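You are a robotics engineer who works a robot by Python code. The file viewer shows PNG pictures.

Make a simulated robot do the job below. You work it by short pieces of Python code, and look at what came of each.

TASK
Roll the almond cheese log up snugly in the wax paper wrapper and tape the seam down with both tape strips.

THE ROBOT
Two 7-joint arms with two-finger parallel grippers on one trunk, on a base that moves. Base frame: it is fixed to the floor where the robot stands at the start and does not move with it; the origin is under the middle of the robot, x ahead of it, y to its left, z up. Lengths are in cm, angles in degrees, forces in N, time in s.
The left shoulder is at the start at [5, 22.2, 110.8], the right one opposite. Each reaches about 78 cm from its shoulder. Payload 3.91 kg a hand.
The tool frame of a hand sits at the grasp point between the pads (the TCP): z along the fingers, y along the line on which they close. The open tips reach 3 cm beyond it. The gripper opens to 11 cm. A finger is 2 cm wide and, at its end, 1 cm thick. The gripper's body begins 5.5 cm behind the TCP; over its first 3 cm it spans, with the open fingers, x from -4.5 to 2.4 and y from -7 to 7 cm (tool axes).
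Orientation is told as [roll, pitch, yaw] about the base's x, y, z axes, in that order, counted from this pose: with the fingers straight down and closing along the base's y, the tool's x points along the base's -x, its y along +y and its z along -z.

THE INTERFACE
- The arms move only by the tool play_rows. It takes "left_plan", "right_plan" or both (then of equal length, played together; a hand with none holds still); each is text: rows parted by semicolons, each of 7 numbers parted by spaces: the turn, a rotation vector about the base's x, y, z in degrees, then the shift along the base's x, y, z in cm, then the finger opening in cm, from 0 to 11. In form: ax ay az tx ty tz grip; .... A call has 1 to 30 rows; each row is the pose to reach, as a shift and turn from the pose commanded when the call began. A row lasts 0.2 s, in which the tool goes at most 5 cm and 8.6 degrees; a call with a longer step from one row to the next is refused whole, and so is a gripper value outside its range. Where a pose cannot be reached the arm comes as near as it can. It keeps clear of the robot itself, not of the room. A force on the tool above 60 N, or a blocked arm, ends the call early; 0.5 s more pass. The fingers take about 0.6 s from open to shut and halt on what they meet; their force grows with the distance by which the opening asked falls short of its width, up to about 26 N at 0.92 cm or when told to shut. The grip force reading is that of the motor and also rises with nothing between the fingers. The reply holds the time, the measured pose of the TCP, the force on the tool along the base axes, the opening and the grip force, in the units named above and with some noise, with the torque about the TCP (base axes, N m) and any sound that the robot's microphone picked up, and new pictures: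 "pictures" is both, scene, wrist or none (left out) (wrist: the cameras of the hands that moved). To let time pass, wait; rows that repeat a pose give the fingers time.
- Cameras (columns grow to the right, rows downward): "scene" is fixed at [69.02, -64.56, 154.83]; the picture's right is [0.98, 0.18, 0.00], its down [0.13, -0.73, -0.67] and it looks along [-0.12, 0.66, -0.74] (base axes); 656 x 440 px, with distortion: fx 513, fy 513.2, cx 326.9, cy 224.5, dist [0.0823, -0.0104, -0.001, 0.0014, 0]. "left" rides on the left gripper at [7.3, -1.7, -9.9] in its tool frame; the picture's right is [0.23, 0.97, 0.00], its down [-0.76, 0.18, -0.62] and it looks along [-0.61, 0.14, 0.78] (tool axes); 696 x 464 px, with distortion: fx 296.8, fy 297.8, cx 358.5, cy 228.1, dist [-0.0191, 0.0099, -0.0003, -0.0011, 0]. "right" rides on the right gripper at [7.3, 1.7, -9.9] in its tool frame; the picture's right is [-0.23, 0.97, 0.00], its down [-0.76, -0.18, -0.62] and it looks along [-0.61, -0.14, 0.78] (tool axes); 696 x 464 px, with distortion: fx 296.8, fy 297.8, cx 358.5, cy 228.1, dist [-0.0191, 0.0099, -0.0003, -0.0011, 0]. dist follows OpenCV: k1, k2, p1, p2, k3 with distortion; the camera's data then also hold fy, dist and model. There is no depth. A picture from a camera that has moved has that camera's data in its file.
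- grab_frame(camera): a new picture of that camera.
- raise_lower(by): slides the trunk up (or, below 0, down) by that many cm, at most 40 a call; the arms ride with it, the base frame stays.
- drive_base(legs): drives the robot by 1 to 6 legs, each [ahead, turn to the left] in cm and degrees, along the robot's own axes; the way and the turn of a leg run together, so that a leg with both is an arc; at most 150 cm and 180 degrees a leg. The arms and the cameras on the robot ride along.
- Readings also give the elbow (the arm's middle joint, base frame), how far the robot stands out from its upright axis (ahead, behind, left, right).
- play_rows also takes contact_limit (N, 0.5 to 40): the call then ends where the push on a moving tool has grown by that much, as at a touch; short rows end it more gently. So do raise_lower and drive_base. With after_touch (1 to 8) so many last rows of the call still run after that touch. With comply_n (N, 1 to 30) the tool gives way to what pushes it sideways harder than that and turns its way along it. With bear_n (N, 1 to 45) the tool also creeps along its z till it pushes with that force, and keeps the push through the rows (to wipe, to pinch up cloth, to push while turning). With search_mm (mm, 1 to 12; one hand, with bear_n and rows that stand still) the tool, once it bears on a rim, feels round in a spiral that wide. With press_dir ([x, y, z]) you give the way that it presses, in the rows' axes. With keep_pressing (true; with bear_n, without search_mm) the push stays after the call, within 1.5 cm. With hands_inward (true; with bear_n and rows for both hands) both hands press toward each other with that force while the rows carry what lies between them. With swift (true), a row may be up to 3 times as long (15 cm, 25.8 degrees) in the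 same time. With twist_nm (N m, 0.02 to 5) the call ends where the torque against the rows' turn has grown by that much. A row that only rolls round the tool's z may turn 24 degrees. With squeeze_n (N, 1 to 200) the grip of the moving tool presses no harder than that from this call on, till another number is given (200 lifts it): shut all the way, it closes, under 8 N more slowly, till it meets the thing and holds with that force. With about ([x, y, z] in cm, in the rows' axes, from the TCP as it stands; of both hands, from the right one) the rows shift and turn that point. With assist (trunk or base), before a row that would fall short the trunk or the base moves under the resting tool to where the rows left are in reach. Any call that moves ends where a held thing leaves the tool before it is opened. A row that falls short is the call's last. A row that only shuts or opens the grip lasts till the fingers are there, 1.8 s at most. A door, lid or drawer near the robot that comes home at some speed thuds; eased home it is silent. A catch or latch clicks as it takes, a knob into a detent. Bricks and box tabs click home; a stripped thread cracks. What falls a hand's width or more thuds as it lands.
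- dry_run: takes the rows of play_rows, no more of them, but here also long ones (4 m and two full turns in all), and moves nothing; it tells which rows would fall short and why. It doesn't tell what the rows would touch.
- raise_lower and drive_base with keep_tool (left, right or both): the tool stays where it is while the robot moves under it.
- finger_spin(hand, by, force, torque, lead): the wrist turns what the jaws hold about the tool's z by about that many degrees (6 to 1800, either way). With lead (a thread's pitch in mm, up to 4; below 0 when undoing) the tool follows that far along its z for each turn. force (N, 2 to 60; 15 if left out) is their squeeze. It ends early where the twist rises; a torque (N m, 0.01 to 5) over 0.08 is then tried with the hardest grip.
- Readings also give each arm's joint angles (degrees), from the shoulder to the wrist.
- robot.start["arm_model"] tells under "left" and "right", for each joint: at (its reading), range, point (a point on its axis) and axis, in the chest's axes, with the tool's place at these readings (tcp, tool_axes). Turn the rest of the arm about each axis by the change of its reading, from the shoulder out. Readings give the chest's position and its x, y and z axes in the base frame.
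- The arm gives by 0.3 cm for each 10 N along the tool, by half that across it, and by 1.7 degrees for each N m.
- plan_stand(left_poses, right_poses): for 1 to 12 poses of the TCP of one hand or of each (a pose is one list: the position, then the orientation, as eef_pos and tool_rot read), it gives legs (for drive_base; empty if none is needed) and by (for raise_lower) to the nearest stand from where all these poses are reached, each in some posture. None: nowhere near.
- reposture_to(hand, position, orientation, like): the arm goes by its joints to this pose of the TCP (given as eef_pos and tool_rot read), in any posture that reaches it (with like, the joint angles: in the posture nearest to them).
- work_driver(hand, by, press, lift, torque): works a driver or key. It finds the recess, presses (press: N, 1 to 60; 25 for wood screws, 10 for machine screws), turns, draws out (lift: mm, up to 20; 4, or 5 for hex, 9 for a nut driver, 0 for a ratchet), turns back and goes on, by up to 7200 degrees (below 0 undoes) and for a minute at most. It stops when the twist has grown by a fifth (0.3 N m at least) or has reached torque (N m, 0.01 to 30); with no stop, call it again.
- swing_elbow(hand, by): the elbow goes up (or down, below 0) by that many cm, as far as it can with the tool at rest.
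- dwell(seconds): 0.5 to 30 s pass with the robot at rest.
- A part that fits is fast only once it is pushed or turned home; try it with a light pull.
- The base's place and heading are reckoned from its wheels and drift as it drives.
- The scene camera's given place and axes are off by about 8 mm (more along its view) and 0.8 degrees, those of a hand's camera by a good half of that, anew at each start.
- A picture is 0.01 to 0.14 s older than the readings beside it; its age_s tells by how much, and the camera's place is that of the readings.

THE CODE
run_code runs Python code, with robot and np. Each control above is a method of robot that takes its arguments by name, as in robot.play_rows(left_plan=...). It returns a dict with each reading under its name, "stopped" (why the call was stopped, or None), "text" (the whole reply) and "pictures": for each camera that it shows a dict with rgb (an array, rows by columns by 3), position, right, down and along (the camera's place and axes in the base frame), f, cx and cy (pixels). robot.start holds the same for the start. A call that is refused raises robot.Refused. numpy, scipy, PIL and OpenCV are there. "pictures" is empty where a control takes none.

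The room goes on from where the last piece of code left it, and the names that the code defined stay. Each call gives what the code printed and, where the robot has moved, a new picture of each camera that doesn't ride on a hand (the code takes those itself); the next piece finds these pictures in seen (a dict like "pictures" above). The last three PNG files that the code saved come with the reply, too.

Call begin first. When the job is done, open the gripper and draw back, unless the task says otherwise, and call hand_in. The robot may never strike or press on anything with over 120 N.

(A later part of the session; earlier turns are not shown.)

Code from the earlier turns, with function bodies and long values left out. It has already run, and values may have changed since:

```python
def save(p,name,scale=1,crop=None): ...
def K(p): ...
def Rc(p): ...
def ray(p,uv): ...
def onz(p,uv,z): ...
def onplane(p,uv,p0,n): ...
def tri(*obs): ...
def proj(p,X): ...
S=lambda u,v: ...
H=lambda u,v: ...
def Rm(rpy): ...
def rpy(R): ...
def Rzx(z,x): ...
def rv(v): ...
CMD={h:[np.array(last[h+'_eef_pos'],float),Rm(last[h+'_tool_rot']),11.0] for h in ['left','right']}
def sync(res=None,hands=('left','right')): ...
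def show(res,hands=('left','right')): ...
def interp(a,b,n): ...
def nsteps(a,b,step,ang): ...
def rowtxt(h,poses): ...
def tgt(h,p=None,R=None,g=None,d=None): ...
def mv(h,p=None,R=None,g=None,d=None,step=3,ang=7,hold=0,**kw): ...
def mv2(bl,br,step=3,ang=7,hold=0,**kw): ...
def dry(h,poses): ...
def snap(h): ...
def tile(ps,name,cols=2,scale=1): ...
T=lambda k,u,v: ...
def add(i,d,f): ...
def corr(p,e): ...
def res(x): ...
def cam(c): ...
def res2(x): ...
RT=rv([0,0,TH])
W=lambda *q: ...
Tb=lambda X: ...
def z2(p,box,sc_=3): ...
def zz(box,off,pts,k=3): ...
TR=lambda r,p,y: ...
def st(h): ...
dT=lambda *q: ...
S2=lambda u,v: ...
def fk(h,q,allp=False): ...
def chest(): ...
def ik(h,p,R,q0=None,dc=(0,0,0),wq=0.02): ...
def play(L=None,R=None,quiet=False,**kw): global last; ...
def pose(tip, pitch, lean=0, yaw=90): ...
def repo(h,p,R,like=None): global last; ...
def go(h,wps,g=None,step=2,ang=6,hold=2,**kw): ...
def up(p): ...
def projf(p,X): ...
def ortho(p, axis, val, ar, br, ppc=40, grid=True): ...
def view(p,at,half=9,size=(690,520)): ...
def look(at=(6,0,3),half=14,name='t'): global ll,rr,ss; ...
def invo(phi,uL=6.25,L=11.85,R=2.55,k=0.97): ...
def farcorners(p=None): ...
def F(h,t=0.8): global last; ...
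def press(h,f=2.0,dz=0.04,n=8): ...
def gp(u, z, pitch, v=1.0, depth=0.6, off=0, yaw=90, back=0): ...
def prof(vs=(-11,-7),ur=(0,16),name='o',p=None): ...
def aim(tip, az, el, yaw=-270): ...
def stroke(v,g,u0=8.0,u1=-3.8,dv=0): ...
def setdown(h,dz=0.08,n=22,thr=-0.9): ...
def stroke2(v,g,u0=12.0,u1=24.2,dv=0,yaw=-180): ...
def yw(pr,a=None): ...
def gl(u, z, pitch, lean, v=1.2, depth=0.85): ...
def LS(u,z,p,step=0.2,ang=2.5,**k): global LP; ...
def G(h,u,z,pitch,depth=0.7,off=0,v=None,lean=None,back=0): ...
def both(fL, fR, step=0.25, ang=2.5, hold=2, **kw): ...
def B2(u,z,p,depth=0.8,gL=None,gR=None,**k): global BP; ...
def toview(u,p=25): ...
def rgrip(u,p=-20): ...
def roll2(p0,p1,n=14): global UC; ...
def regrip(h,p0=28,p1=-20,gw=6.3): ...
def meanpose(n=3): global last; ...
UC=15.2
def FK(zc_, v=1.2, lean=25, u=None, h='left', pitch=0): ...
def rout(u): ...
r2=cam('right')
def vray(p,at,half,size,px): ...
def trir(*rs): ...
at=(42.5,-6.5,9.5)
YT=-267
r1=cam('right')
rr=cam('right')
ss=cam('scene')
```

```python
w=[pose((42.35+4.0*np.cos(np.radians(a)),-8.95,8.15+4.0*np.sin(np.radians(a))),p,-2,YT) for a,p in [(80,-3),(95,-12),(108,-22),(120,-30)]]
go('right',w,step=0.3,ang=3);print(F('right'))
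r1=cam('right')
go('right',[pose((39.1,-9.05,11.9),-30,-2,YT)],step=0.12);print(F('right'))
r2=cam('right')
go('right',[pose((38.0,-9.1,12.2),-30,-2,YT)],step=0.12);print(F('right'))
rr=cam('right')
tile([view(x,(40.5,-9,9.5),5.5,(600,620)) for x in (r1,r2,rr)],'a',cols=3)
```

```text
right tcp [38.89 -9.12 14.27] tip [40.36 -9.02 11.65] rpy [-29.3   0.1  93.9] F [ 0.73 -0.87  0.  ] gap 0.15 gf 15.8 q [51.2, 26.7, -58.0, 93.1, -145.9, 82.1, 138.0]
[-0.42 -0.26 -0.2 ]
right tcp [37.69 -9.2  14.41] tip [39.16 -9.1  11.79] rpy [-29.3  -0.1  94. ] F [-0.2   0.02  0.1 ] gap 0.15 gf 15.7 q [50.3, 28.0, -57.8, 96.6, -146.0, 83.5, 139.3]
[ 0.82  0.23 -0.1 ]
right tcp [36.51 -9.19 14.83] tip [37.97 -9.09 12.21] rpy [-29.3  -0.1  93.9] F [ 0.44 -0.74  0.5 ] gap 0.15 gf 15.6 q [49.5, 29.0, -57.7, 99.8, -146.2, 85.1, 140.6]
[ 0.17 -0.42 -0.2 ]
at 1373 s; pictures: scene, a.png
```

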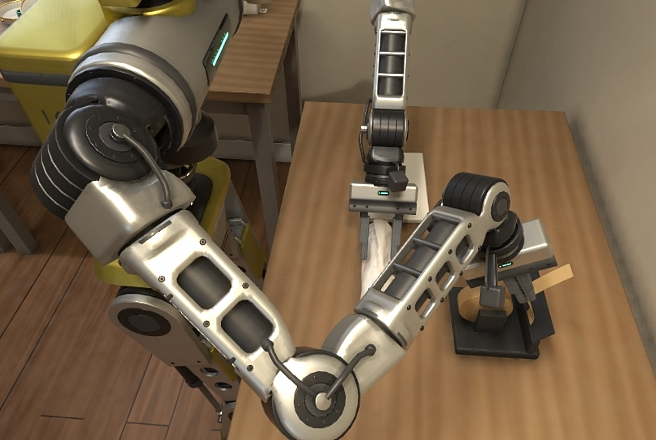

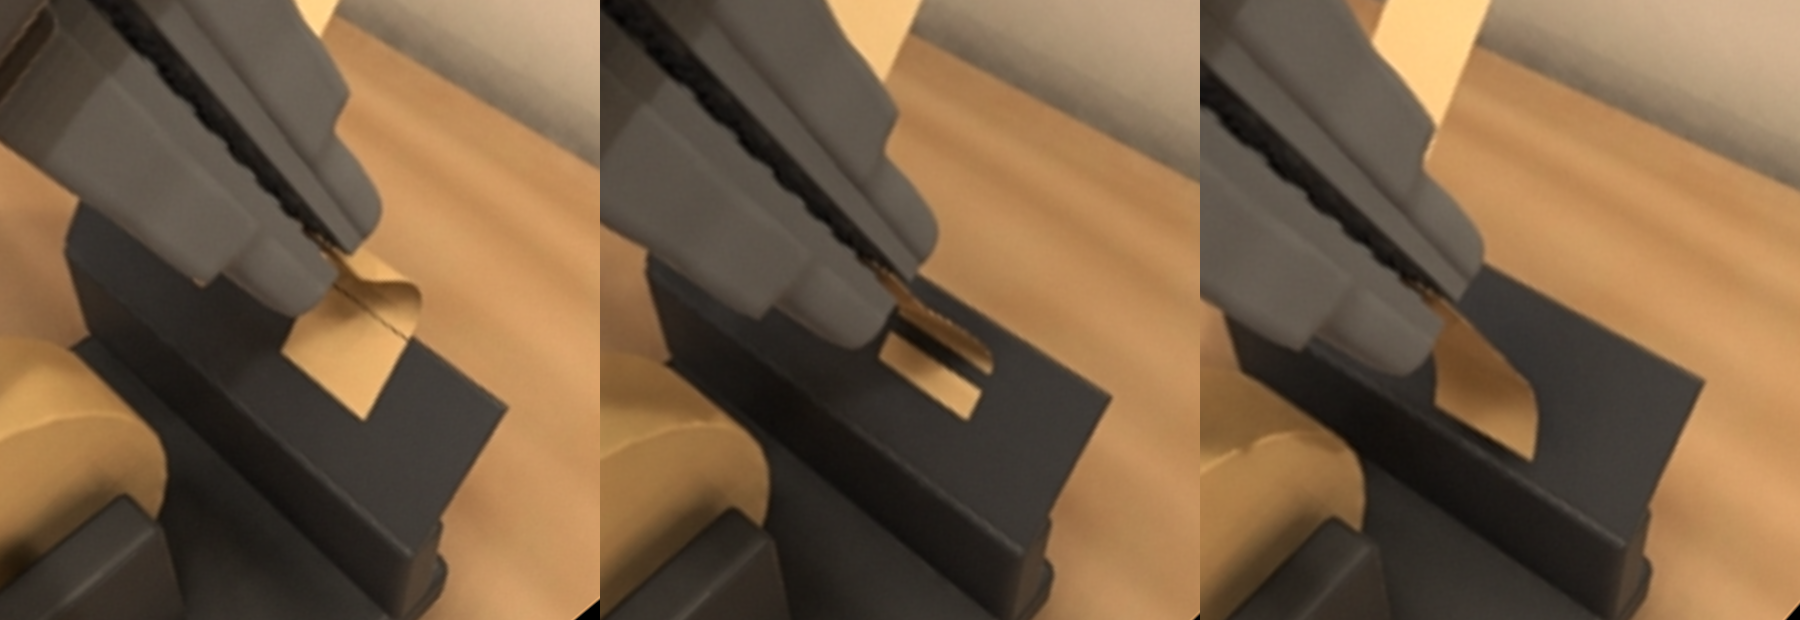

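```python
go('right',[pose((37.3,-9.1,13.8),-30,-2,YT)],step=0.2,quiet=True)
r1=cam('right')
go('right',[pose((36.5,-9.1,19),-20,-2,YT),pose((28,-14,17),0,-2,-270)],step=0.9,ang=4)
rr=cam('right');ss=cam('scene');ll=cam('left')
tile([view(r1,(39.5,-9,10.5),5.5,(600,620)),view(rr,(28,-14,14),5.5,(600,620)),view(ss,(28,-14,14),9,(600,620)),view(ll,(28,-14,14),9,(600,620))],'a',cols=2)
```

```text
right tcp [ 28.14 -14.16  20.04] tip [ 28.11 -14.06  17.04] rpy [ 0.5 -2.  90.3] F [-0.42 -0.26 -0.5 ] gap 0.15 gf 15.4 q [63.3, 39.4, -61.1, 103.3, -106.2, 103.5, 146.2]
at 1382 s; pictures: scene, a.png
```

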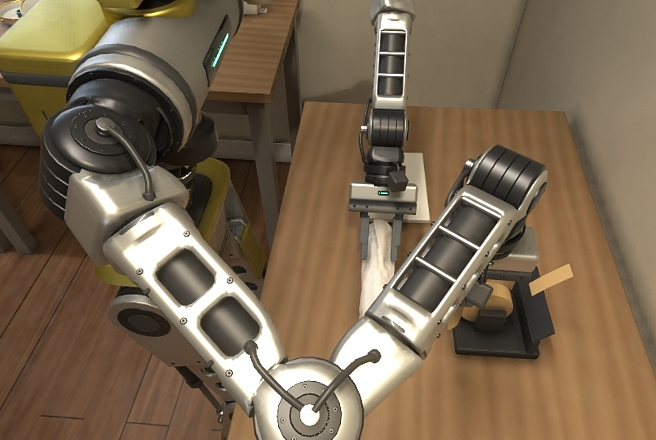

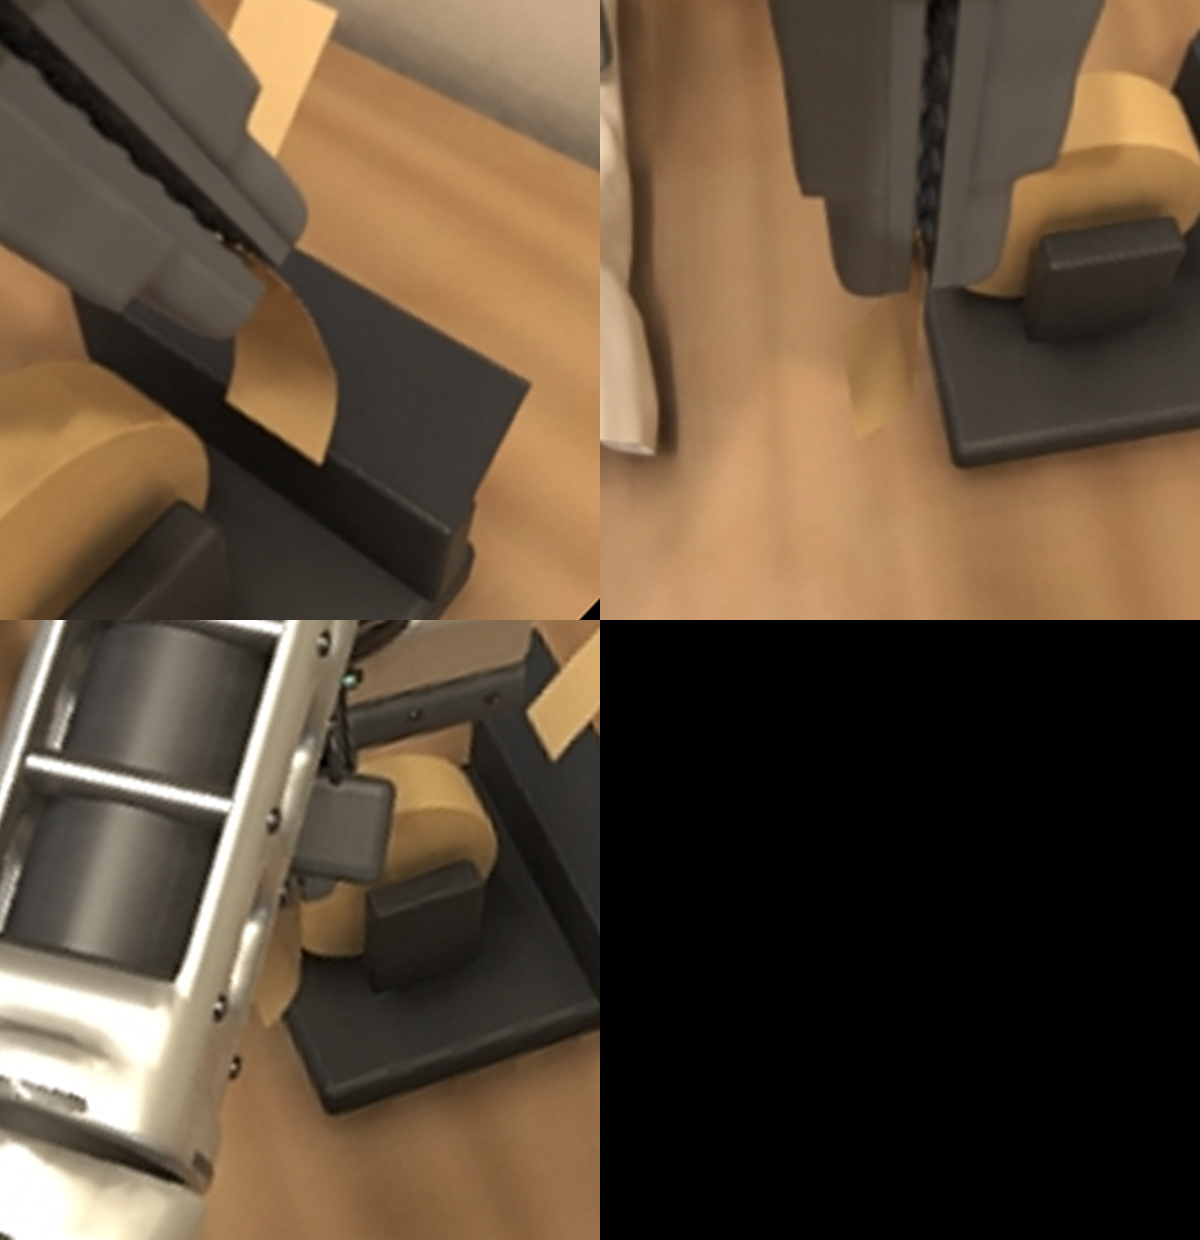

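```python
def tipof(h): return Tb(CMD[h][0]+3*CMD[h][1][:,2])
t=tipof('left');print(t)
zc_=t[2]-np.sin(np.radians(37.8))-0.1;vc_=t[1]+0.9*np.cos(np.radians(37.8))
go('left',[FK(zc_,vc_,46,u=t[0])],step=0.2,ang=1.5)
press('left',2.5,0.05,6)
VT=-3.0
w=[pose((14,-14,16),0,-2,-270),pose((12.5,VT-2,12),0,-2,-270),pose((13.3,VT,10.2),0,-2,-270)]
dry('right',[list(x)+[0] for x in w+[pose((16,VT,9.8),0,-2,-270),pose((16,VT,6),-35,-2,-270),pose((20,VT,4.5),30,-2,-270)]])
go('right',w,step=1.2,ang=4)
rr=cam('right');ss=cam('scene');ll=cam('left')
tile([view(rr,(15,VT,6.5),6,(700,620)),view(ll,(15,VT,6.5),7,(700,620)),view(ss,(15,VT,6.5),9,(700,620)),ll],'a',cols=2)
```

```text
[17.22  1.39  4.73]
left tcp [17.    3.72  6.94] tip [17.02  1.57  4.85] rpy [-0.4 45.9 90. ] F [-0.67  0.36  2.  ] gap 3.91 gf 0.6 q [79.8, 35.3, -125.0, 111.6, -108.2, 11.0, -10.0]
press left 2 [1.66 0.66 3.5 ]
left tcp [16.99  3.72  6.89] tip [17.01  1.57  4.81] rpy [-0.5 46.  89.9] F [1.66 0.66 3.5 ] gap 3.99 gf 1.9 q [78.8, 36.1, -123.5, 111.9, -108.0, 12.1, -11.1]
right hand would fall short: row 5, 6 (row 5: joint 5, 7 at its end (1 is at the shoulder); short by 1.2 cm and 9.0 degrees; another posture of the arm reaches the last pose; with assist the robot looks for a place from which the rows are in reach)
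right tcp [13.25 -3.25 13.31] tip [13.22 -3.15 10.31] rpy [ 0.5 -2.  90.3] F [ 0.27 -0.32  1.1 ] gap 0.15 gf 15.8 q [40.7, 24.4, -63.6, 125.1, -126.8, 111.8, 171.4]
at 1393 s; pictures: scene, a.png
```

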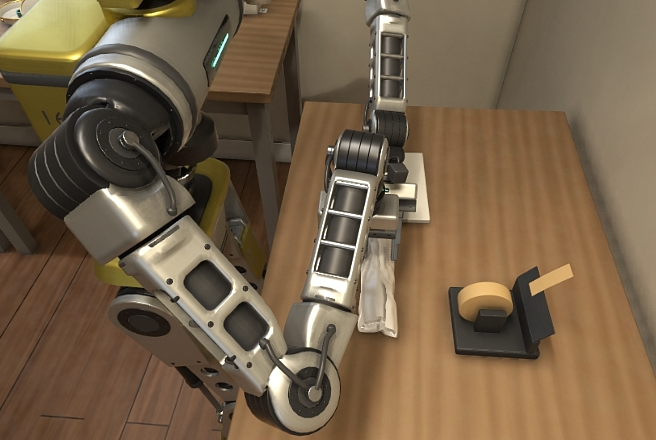

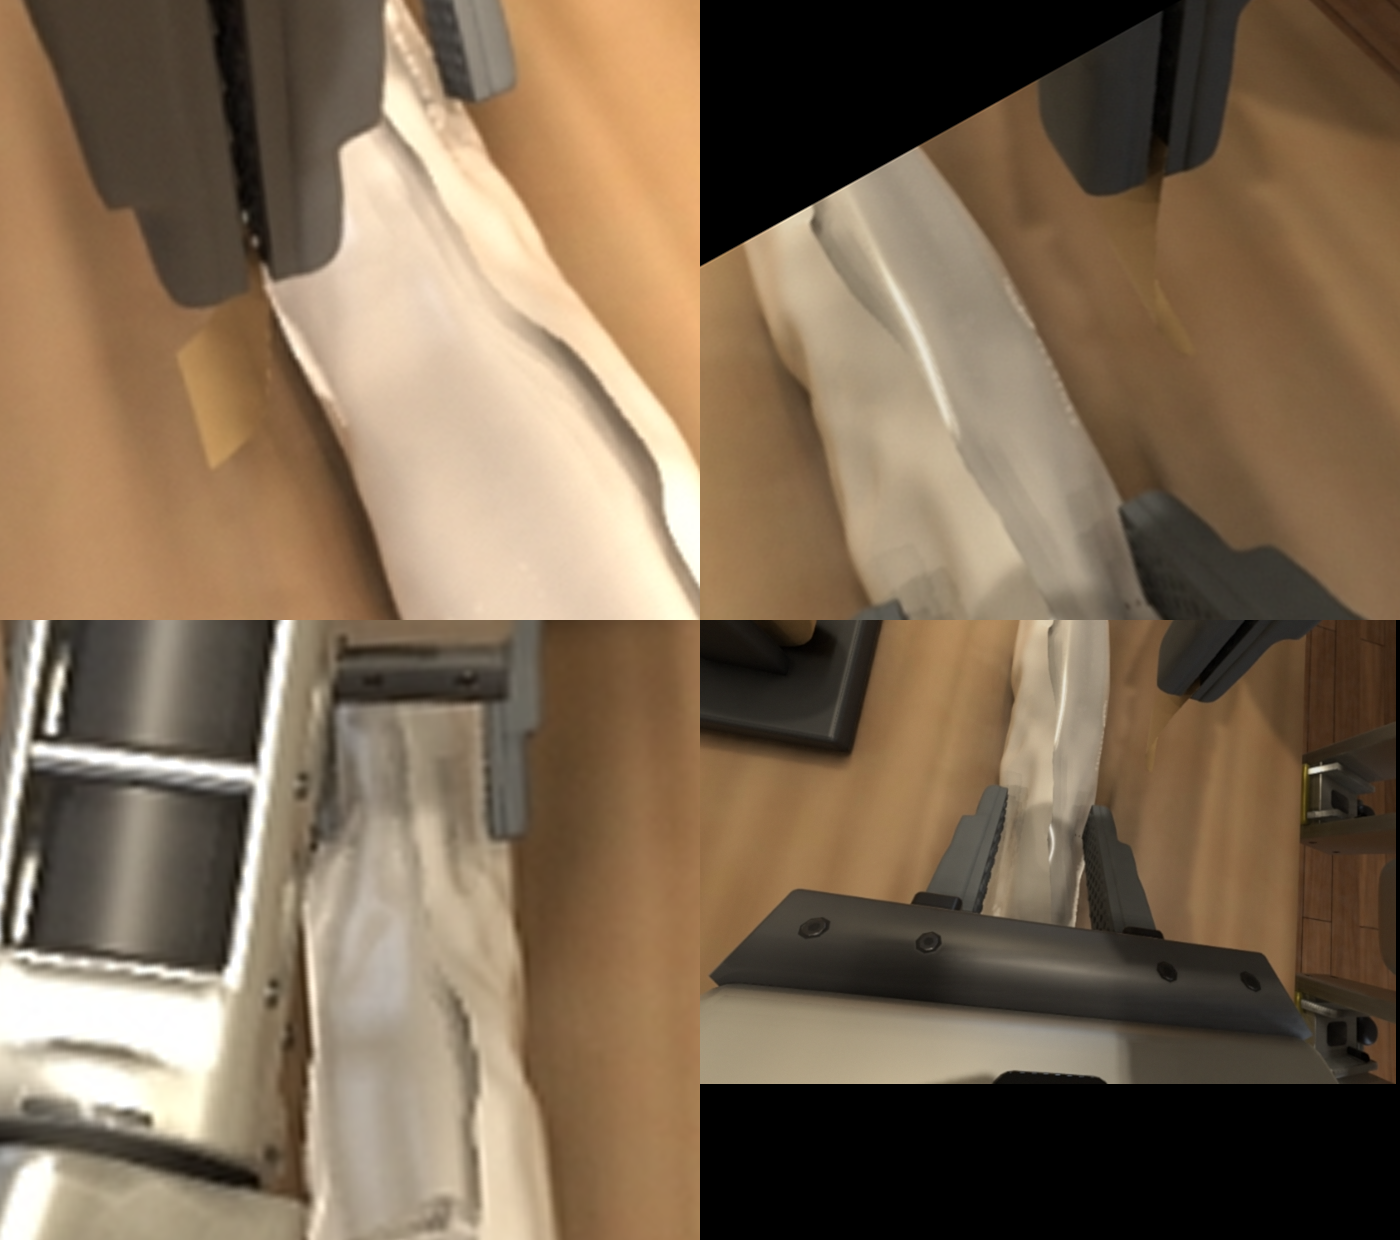

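```python
at=(15,VT,6.5)
def onv(ray_,v):
    o,d=ray_;o=Tb(o);d=RT.T@d;return np.round(o+d*(v-o[1])/d[1],2)
print('endL',trir(vray(rr,at,6,(700,620),(177,355)),vray(ll,at,7,(700,620),(495,358))))
print('endL v',onv(vray(rr,at,6,(700,620),(177,355)),VT+1.1),'endR',onv(vray(rr,at,6,(700,620),(211,468)),VT-1.3))
# seam: curve stereo between right and left cameras
def curve(ra,rb):
    # ra: rays of points in one camera; rb: polyline rays in other
    out=[]
    for o,d in ra:
        best=None
        for (o1,d1),(o2,d2) in zip(rb[:-1],rb[1:]):
            for s_ in np.linspace(0,1,25):
                e=d1*(1-s_)+d2*s_;X,r_=trir((o,d),(o1,e/np.linalg.norm(e)))
                if best is None or r_<best[1]:best=(X,r_)
        out.append(best)
    return out
sR=[vray(rr,at,6,(700,620),p) for p in [(392,115),(432,185),(470,255),(510,305),(555,337),(600,385),(655,470)]]
sS=[vray(ss,at,9,(700,620),(x,y-620)) for x,y in [(405,720),(410,790),(420,880),(440,950),(462,990),(478,1040),(478,1130),(474,1220)]]
sL=[vray(ll,at,7,(700,620),(x-700,y)) for x,y in [(812,205),(820,240),(860,290),(915,370),(960,465),(1010,550),(1050,615)]]
for a in curve(sR,sL):print('RL',a)
for a in curve(sR,sS):print('RS',a)
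last=robot.swing_elbow(hand='right',by=-8);print(last['stopped']);st('right');print(Tb(last['right_elbow']))
```

```text
endL (array([12.  , -1.82,  4.57]), np.float64(0.03))
endL v [11.98 -1.9   4.76] endR [11.9  -4.3   5.01]
RL (array([17.43,  0.95,  5.91]), np.float64(0.01))
RL (array([17.63, -0.63,  5.57]), np.float64(0.01))
RL (array([17.75, -2.2 ,  5.35]), np.float64(0.01))
RL (array([17.91, -3.54,  5.61]), np.float64(0.01))
RL (array([18.22, -4.58,  6.07]), np.float64(0.01))
RL (array([18.49, -5.69,  6.16]), np.float64(0.01))
RL (array([18.82, -7.26,  5.69]), np.float64(0.0))
RS (array([16.64, -0.72,  8.33]), np.float64(0.01))
RS (array([16.73, -2.22,  8.34]), np.float64(0.01))
RS (array([17.  , -3.28,  7.61]), np.float64(0.01))
RS (array([17.24, -4.33,  7.55]), np.float64(0.0))
RS (array([17.4 , -5.36,  8.25]), np.float64(0.0))
RS (array([17.81, -6.2 ,  7.92]), np.float64(0.01))
RS (array([18.11, -7.6 ,  7.48]), np.float64(0.0))
None
right tcp [13.26 -3.28 13.32] tip [13.23 -3.18 10.32] rpy [ 0.5 -2.  90.3] F [ 0.44 -0.74  0.4 ] gap 0.15 gf 16.3 q [38.1, 23.3, -61.0, 125.0, -128.8, 113.9, 169.6]
[  6.97 -29.59  20.79]
at 1397 s; pictures: scene
```

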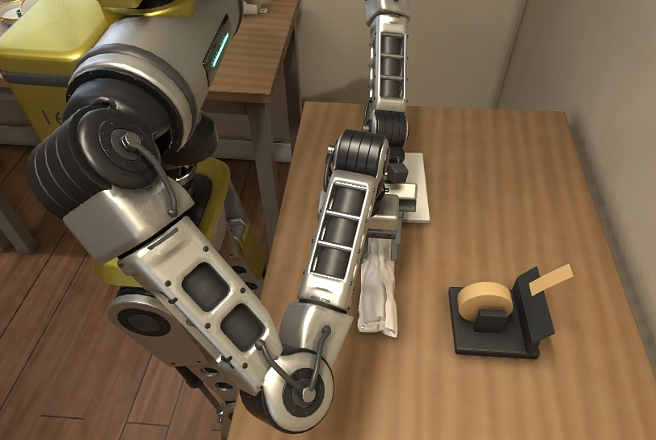

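```python
def snap(name='a',at=(17,-3,5.5),hf=5.5):
    global rr,ll,ss
    rr=cam('right');ll=cam('left');ss=cam('scene')
    ims=[view(rr,at,hf,(700,620)),view(ll,at,hf,(700,620))]
    if name: tile(ims,name)
    return ims
go('right',[pose((14.8,VT,9.65),0,-2,-270),pose((16.1,VT,9.6),0,-2,-270)],step=0.2)
i1=snap(None)
go('right',[pose((17.2,VT,9.1),3,-2,-270),pose((18.1,VT,8.4),6,-2,-270)],step=0.15)
i2=snap(None)
tile(i1+i2,'a')
```

```text
right tcp [16.16 -3.23 12.54] tip [16.14 -3.13  9.54] rpy [ 0.5 -2.  90.3] F [-0.47 -0.76  1.2 ] gap 0.15 gf 15.8 q [40.0, 23.0, -60.3, 119.2, -128.6, 111.4, 165.2]
right tcp [18.58 -3.14 11.26] tip [18.26 -3.03  8.28] rpy [ 6.2 -2.1 90.1] F [-0.8   0.07 -0.4 ] gap 0.15 gf 16.0 q [43.8, 22.6, -61.1, 109.7, -122.0, 108.1, 161.1]
at 1408 s; pictures: scene, a.png
```

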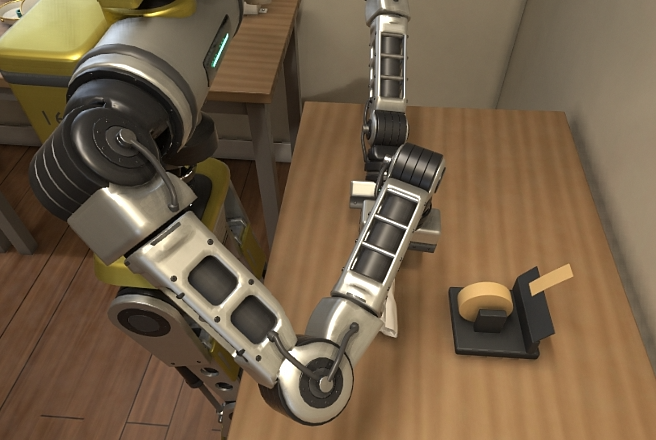

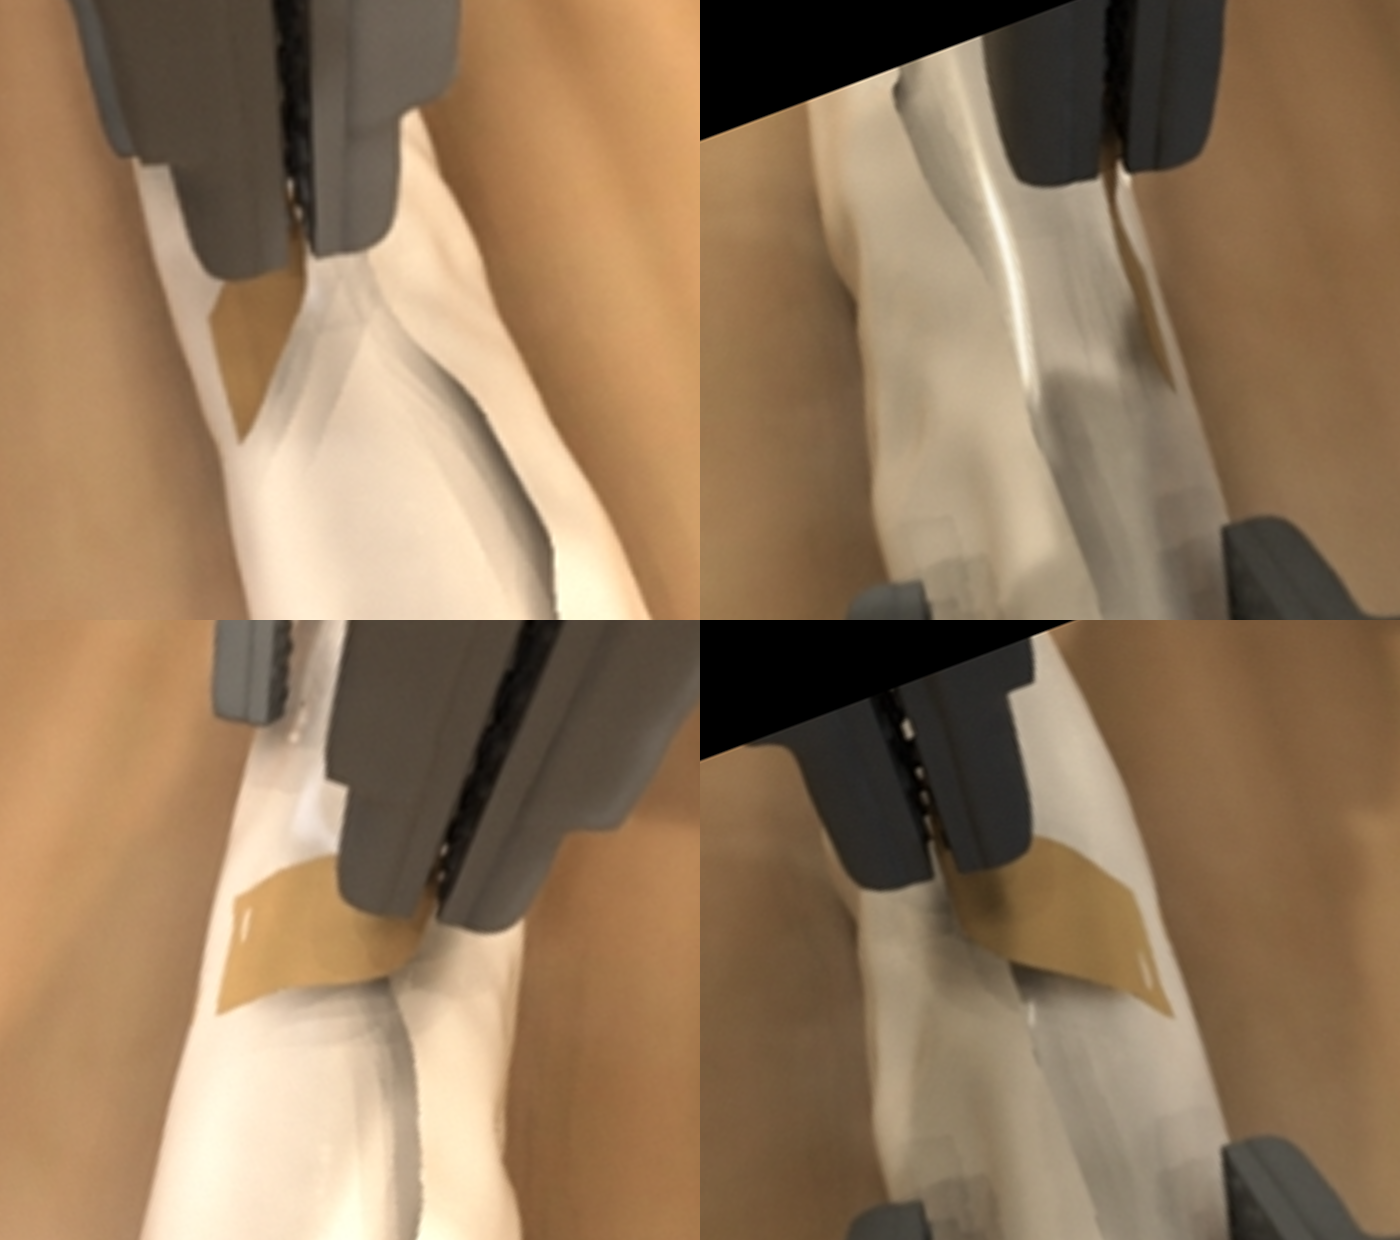

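```python
go('right',[pose((19.15,VT,7.2),14,-2,-270),pose((19.7,VT,6.1),22,-2,-270)],step=0.15,ang=2);print(F('right'),F('left'))
i1=snap(None,(17.5,-3,5.3),5)
go('right',[pose((19.75,VT,5.2),28,-2,-270)],step=0.12,ang=2);print(F('right'),F('left'))
i2=snap(None,(17.5,-3,5.3),5)
tile(i1+i2,'a')
```

```text
right tcp [20.93 -3.23  8.78] tip [19.78 -3.13  6.01] rpy [22.5 -1.8 89.3] F [-1.16  0.5   0.6 ] gap 0.15 gf 15.7 q [52.7, 19.9, -68.7, 88.1, -104.1, 103.5, 153.4]
[-0.22 -0.18 -0.4 ] [-0.27  0.32  3.6 ]
right tcp [21.2  -3.1   7.76] tip [19.77 -3.    5.12] rpy [28.5 -1.9 89.3] F [-0.42  0.94  0.6 ] gap 0.15 gf 15.4 q [54.7, 18.1, -72.0, 80.0, -98.3, 102.8, 149.5]
[-0.42 -0.17 -0.4 ] [1.1  0.01 2.7 ]
at 1419 s; pictures: scene, a.png
```

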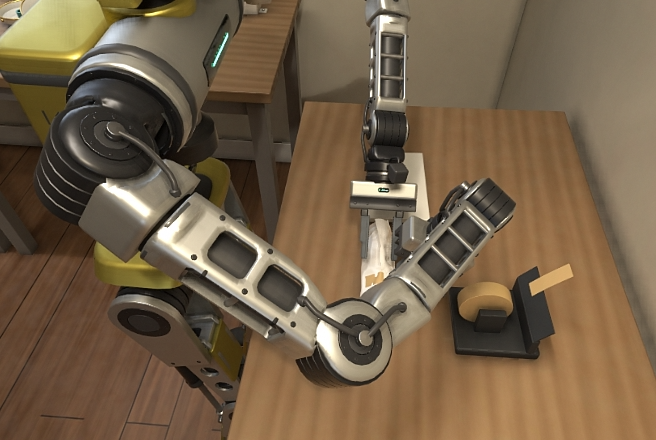

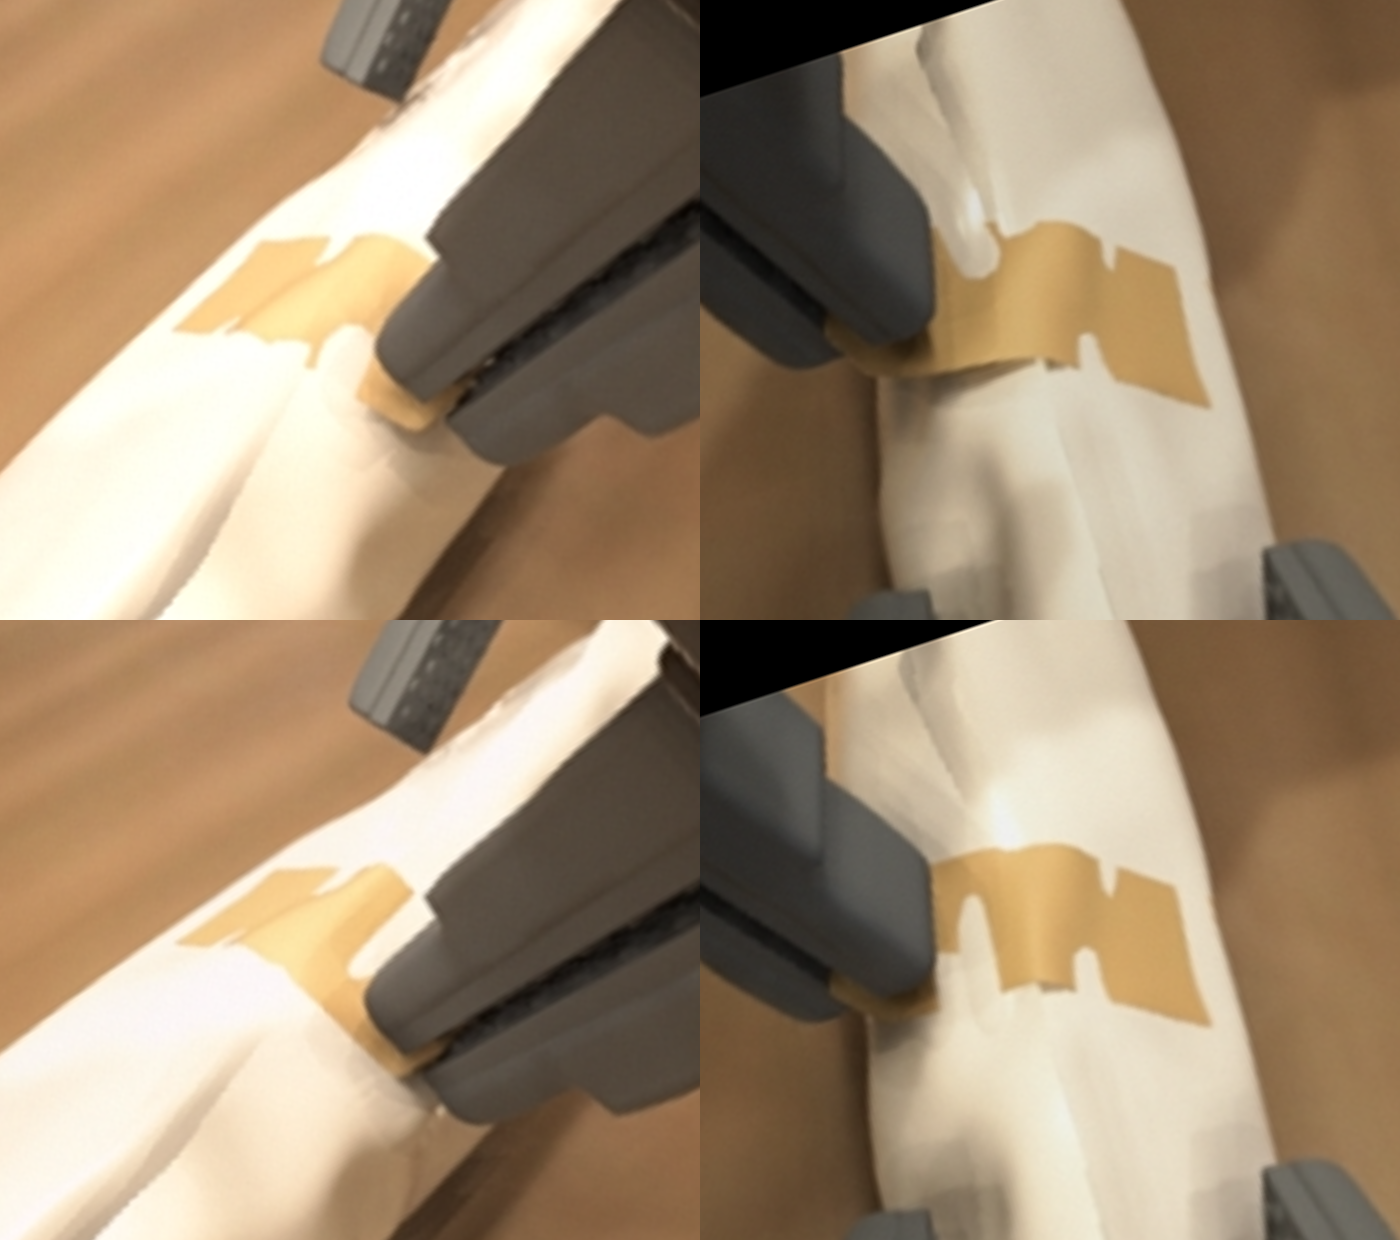

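```python
go('right',[pose((19.75,VT,4.6),35,-2,-270)],step=0.1,ang=2)
def pressdir(h,d,f=2.5,dz=0.06,n=10):
    d=np.array(d,float);d/=np.linalg.norm(d)
    for i in range(n):
        ff=F(h,0.7)
        if -ff@d>=f:break
        mv(h,d=dT(*(d*dz)),hold=1,quiet=True)
    print('press',h,i,np.round(ff,1));st(h)
pressdir('right',(-0.7,0,-0.7),2.5,0.07,10)
print(F('left'))
i1=snap(None,(17.5,-3,5.3),5)
tile(i1,'a')
```

```text
right tcp [21.58 -3.24  7.02] tip [19.83 -3.14  4.59] rpy [35.7 -1.9 89.1] F [-1.19  0.2   0.5 ] gap 0.15 gf 15.6 q [56.6, 15.1, -75.2, 70.0, -92.1, 103.6, 144.5]
press right 9 [ 0.7 -1.1  1.8]
right tcp [21.13 -3.17  6.8 ] tip [19.38 -3.07  4.36] rpy [35.6 -1.8 89.1] F [ 1.56 -1.74  1.6 ] gap 0.15 gf 15.6 q [56.0, 15.5, -75.4, 71.1, -92.3, 103.1, 145.1]
[0.48 0.96 3.4 ]
at 1434 s; pictures: scene, a.png
```

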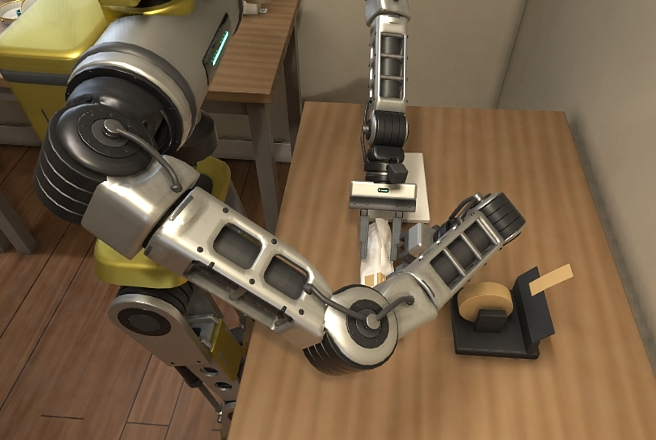

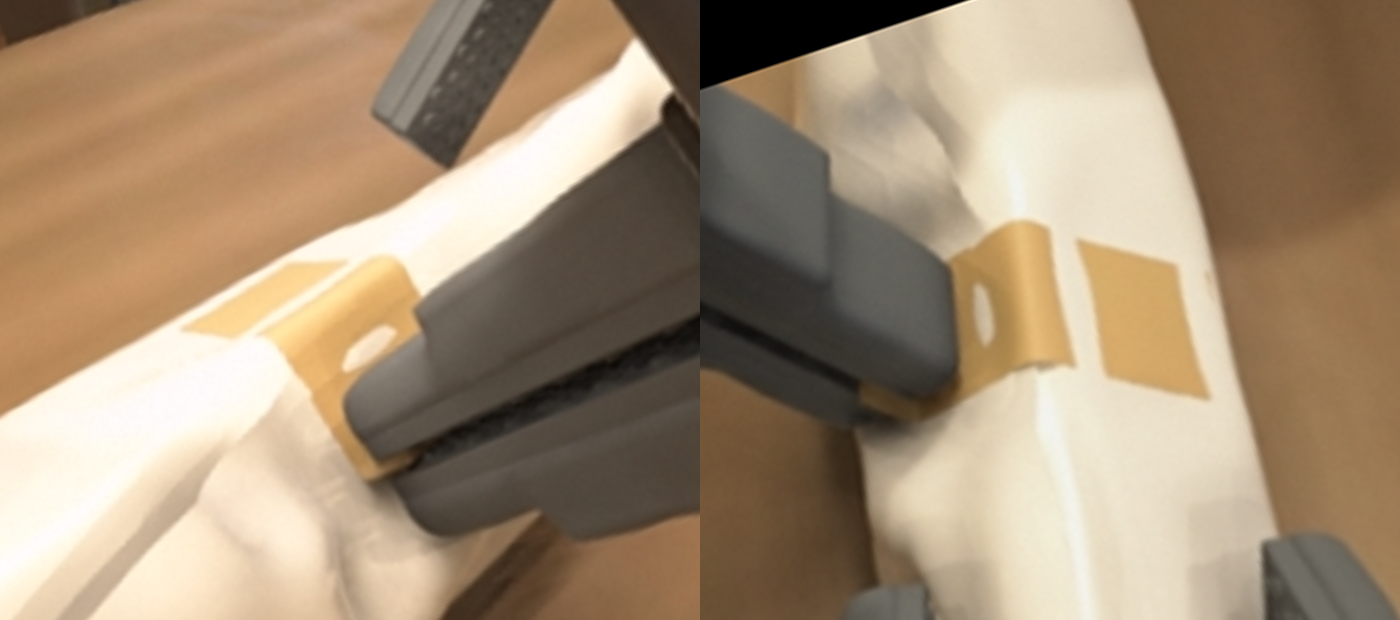

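```python
def openfix(h,gs,keep='back',g0=0.15):
    # open the jaws while one finger stays in place
    p0,R,_=CMD[h];y=R[:,1]
    if y@RT[:,0]<0:y=-y
    sg=1 if keep=='back' else -1
    rows=[]
    for g in gs: rows+=[[p0+sg*y*(g-g0)/2,R,g]]*2
    return play(**{'L' if h=='left' else 'R':rows+[rows[-1]]*2},squeeze_n=200)
openfix('right',[0.5,0.85,1.2,1.55,1.9])
print(F('right'),F('left'))
i1=snap(None,(18,-3,4.8),5)
tile(i1,'a')
```

```text
right tcp [21.74 -3.2   6.11] tip [20.   -3.09  3.67] rpy [35.4 -1.9 89.1] F [-0.41 -0.07  1.3 ] gap 1.9 gf 0.5 q [56.3, 14.4, -75.8, 68.2, -92.8, 102.7, 143.3]
[-0.01 -0.1   1.4 ] [0.36 1.88 3.6 ]
at 1438 s; pictures: scene, a.png
```

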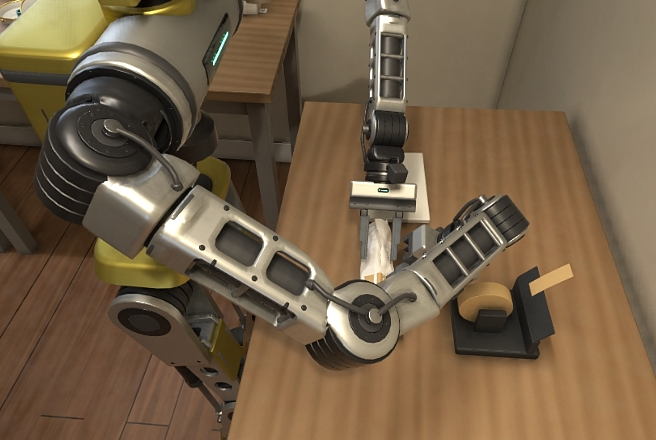

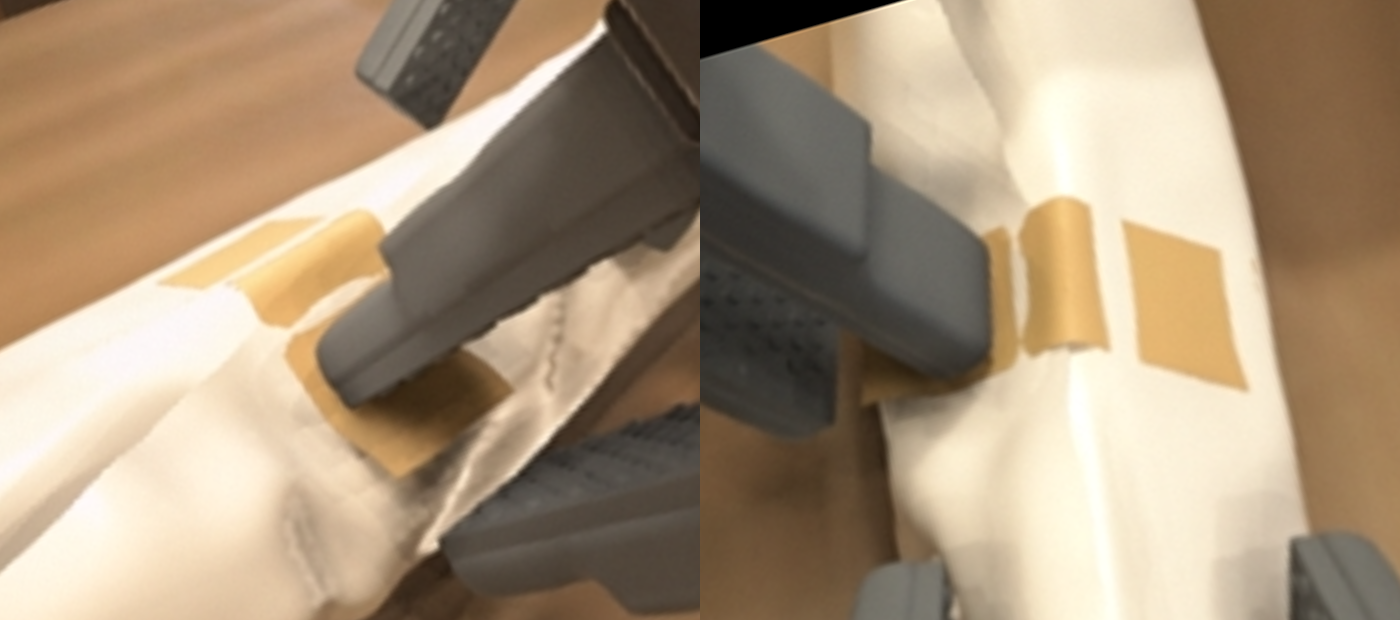

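```python
mv('right',d=dT(1.2,0,1.6),step=0.2,quiet=True)
i1=snap(None,(18,-3,4.8),5)
go('right',[list(pose((20,-6,9),20,-15,-270))+[5],list(pose((UC+1.5,-13,11),0,-40,-270))+[10],pose((UC+1.7,-17.5,6.5),0,-62,-270)],step=1.3,ang=5,quiet=True)
rr=cam('right');ss=cam('scene');ll=cam('left')
tile([i1[0],view(ll,(17.5,-3,5),6,(700,620)),view(rr,(17.2,-7,3.2),5.0,(700,620)),view(ss,(17.1,-1,3),11,(700,620))],'a')
print(F('left'))
```

```text
[0.41 1.27 3.3 ]
at 1446 s; pictures: scene, a.png
```

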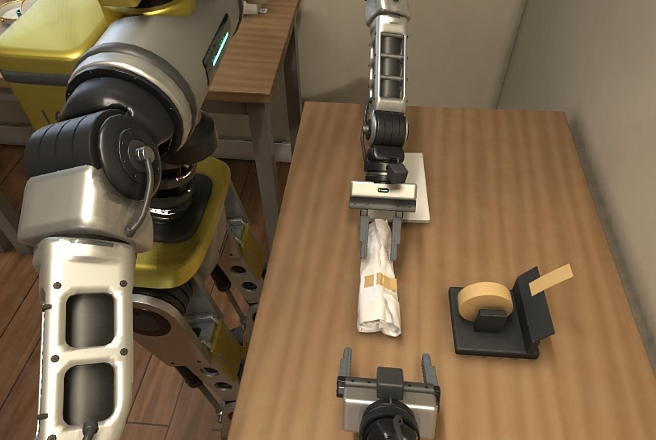

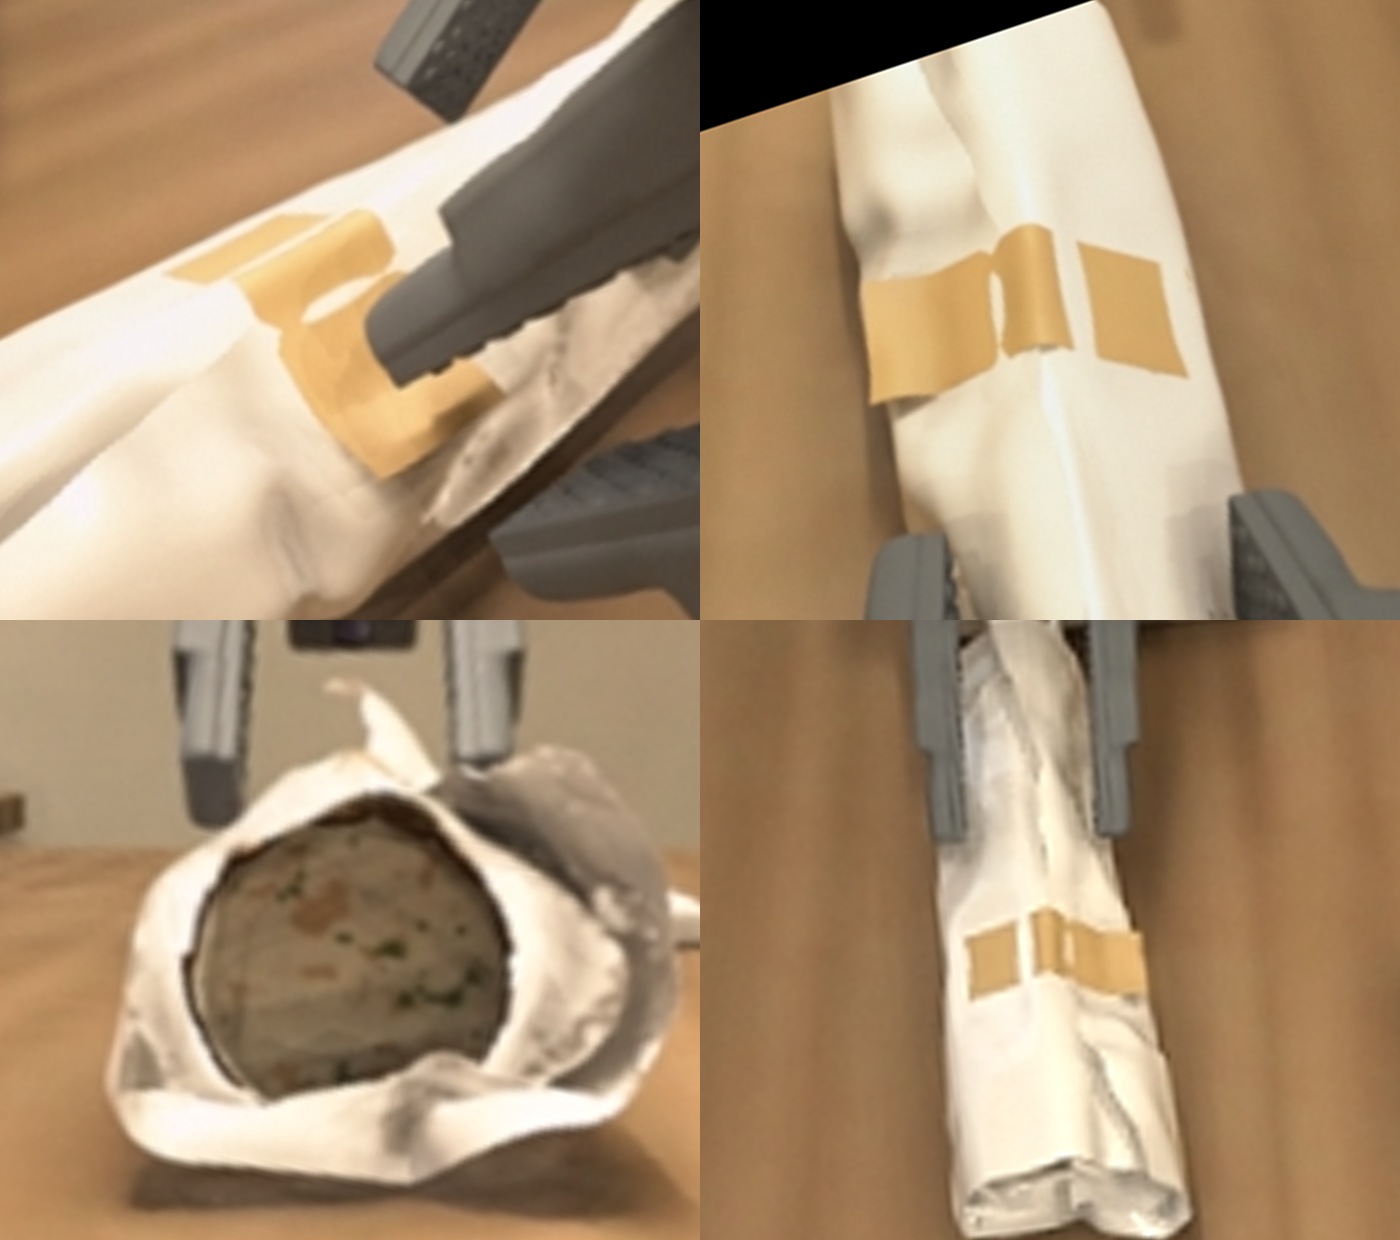

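```python
UL=17.25;VR=-6.0
def FKR(zc_,v=VR,lean=-25,u=UL,pitch=0): return FK(zc_,v,lean,u=u,h='right',pitch=pitch)
go('right',[list(pose((UL+1,-13,11),0,-40,-270))+[9],list(FKR(8.0,v=VR-2.0,u=UL+0.6))+[8.6]],step=1.3,ang=5,quiet=True)
go('right',[FKR(1.3,u=UL+0.6)],step=0.6,quiet=True)
go('right',[list(FKR(1.3))+[5.7]],step=0.06,hold=2,quiet=True,squeeze_n=200)
i1=snap(None,(17.3,-4,4.0),7)
go('right',[FKR(2.2)],step=0.1,quiet=True)
mv('right',g=3.9,hold=5,squeeze_n=2.5)
go('right',[FKR(3.3,lean=-30),FKR(4.1,lean=-38)],step=0.08,ang=1.5,hold=3)
print(F('left'),F('right'))
i2=snap(None,(17.3,-4,4.0),7)
tile(i1+i2,'a')
```

```text
right tcp [17.36 -6.46  5.53] tip [17.33 -5.18  2.82] rpy [  0.5 -25.3  90.3] F [ 0.36 -0.53 -0.2 ] gap 5.15 gf 3.0 q [39.6, 46.3, -71.1, 114.9, -115.6, 64.1, 150.1]
>> stopped in row 26 (right hand): the held thing left the tool; the commanded pose is now the measured one
STOPPED stopped in row 26 (right hand): the held thing left the tool; the commanded pose is now the measured one
right tcp [17.43 -7.11  7.22] tip [17.4  -5.27  4.86] rpy [  0.5 -38.   90. ] F [0.88 0.93 0.7 ] gap 3.72 gf 2.1 q [35.0, 52.7, -66.2, 115.4, -102.6, 52.7, 137.8]
[ 1.14 -0.7   0.9 ] [ 0.3  -0.03  0.6 ]
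at 1465 s; pictures: scene, a.png
```

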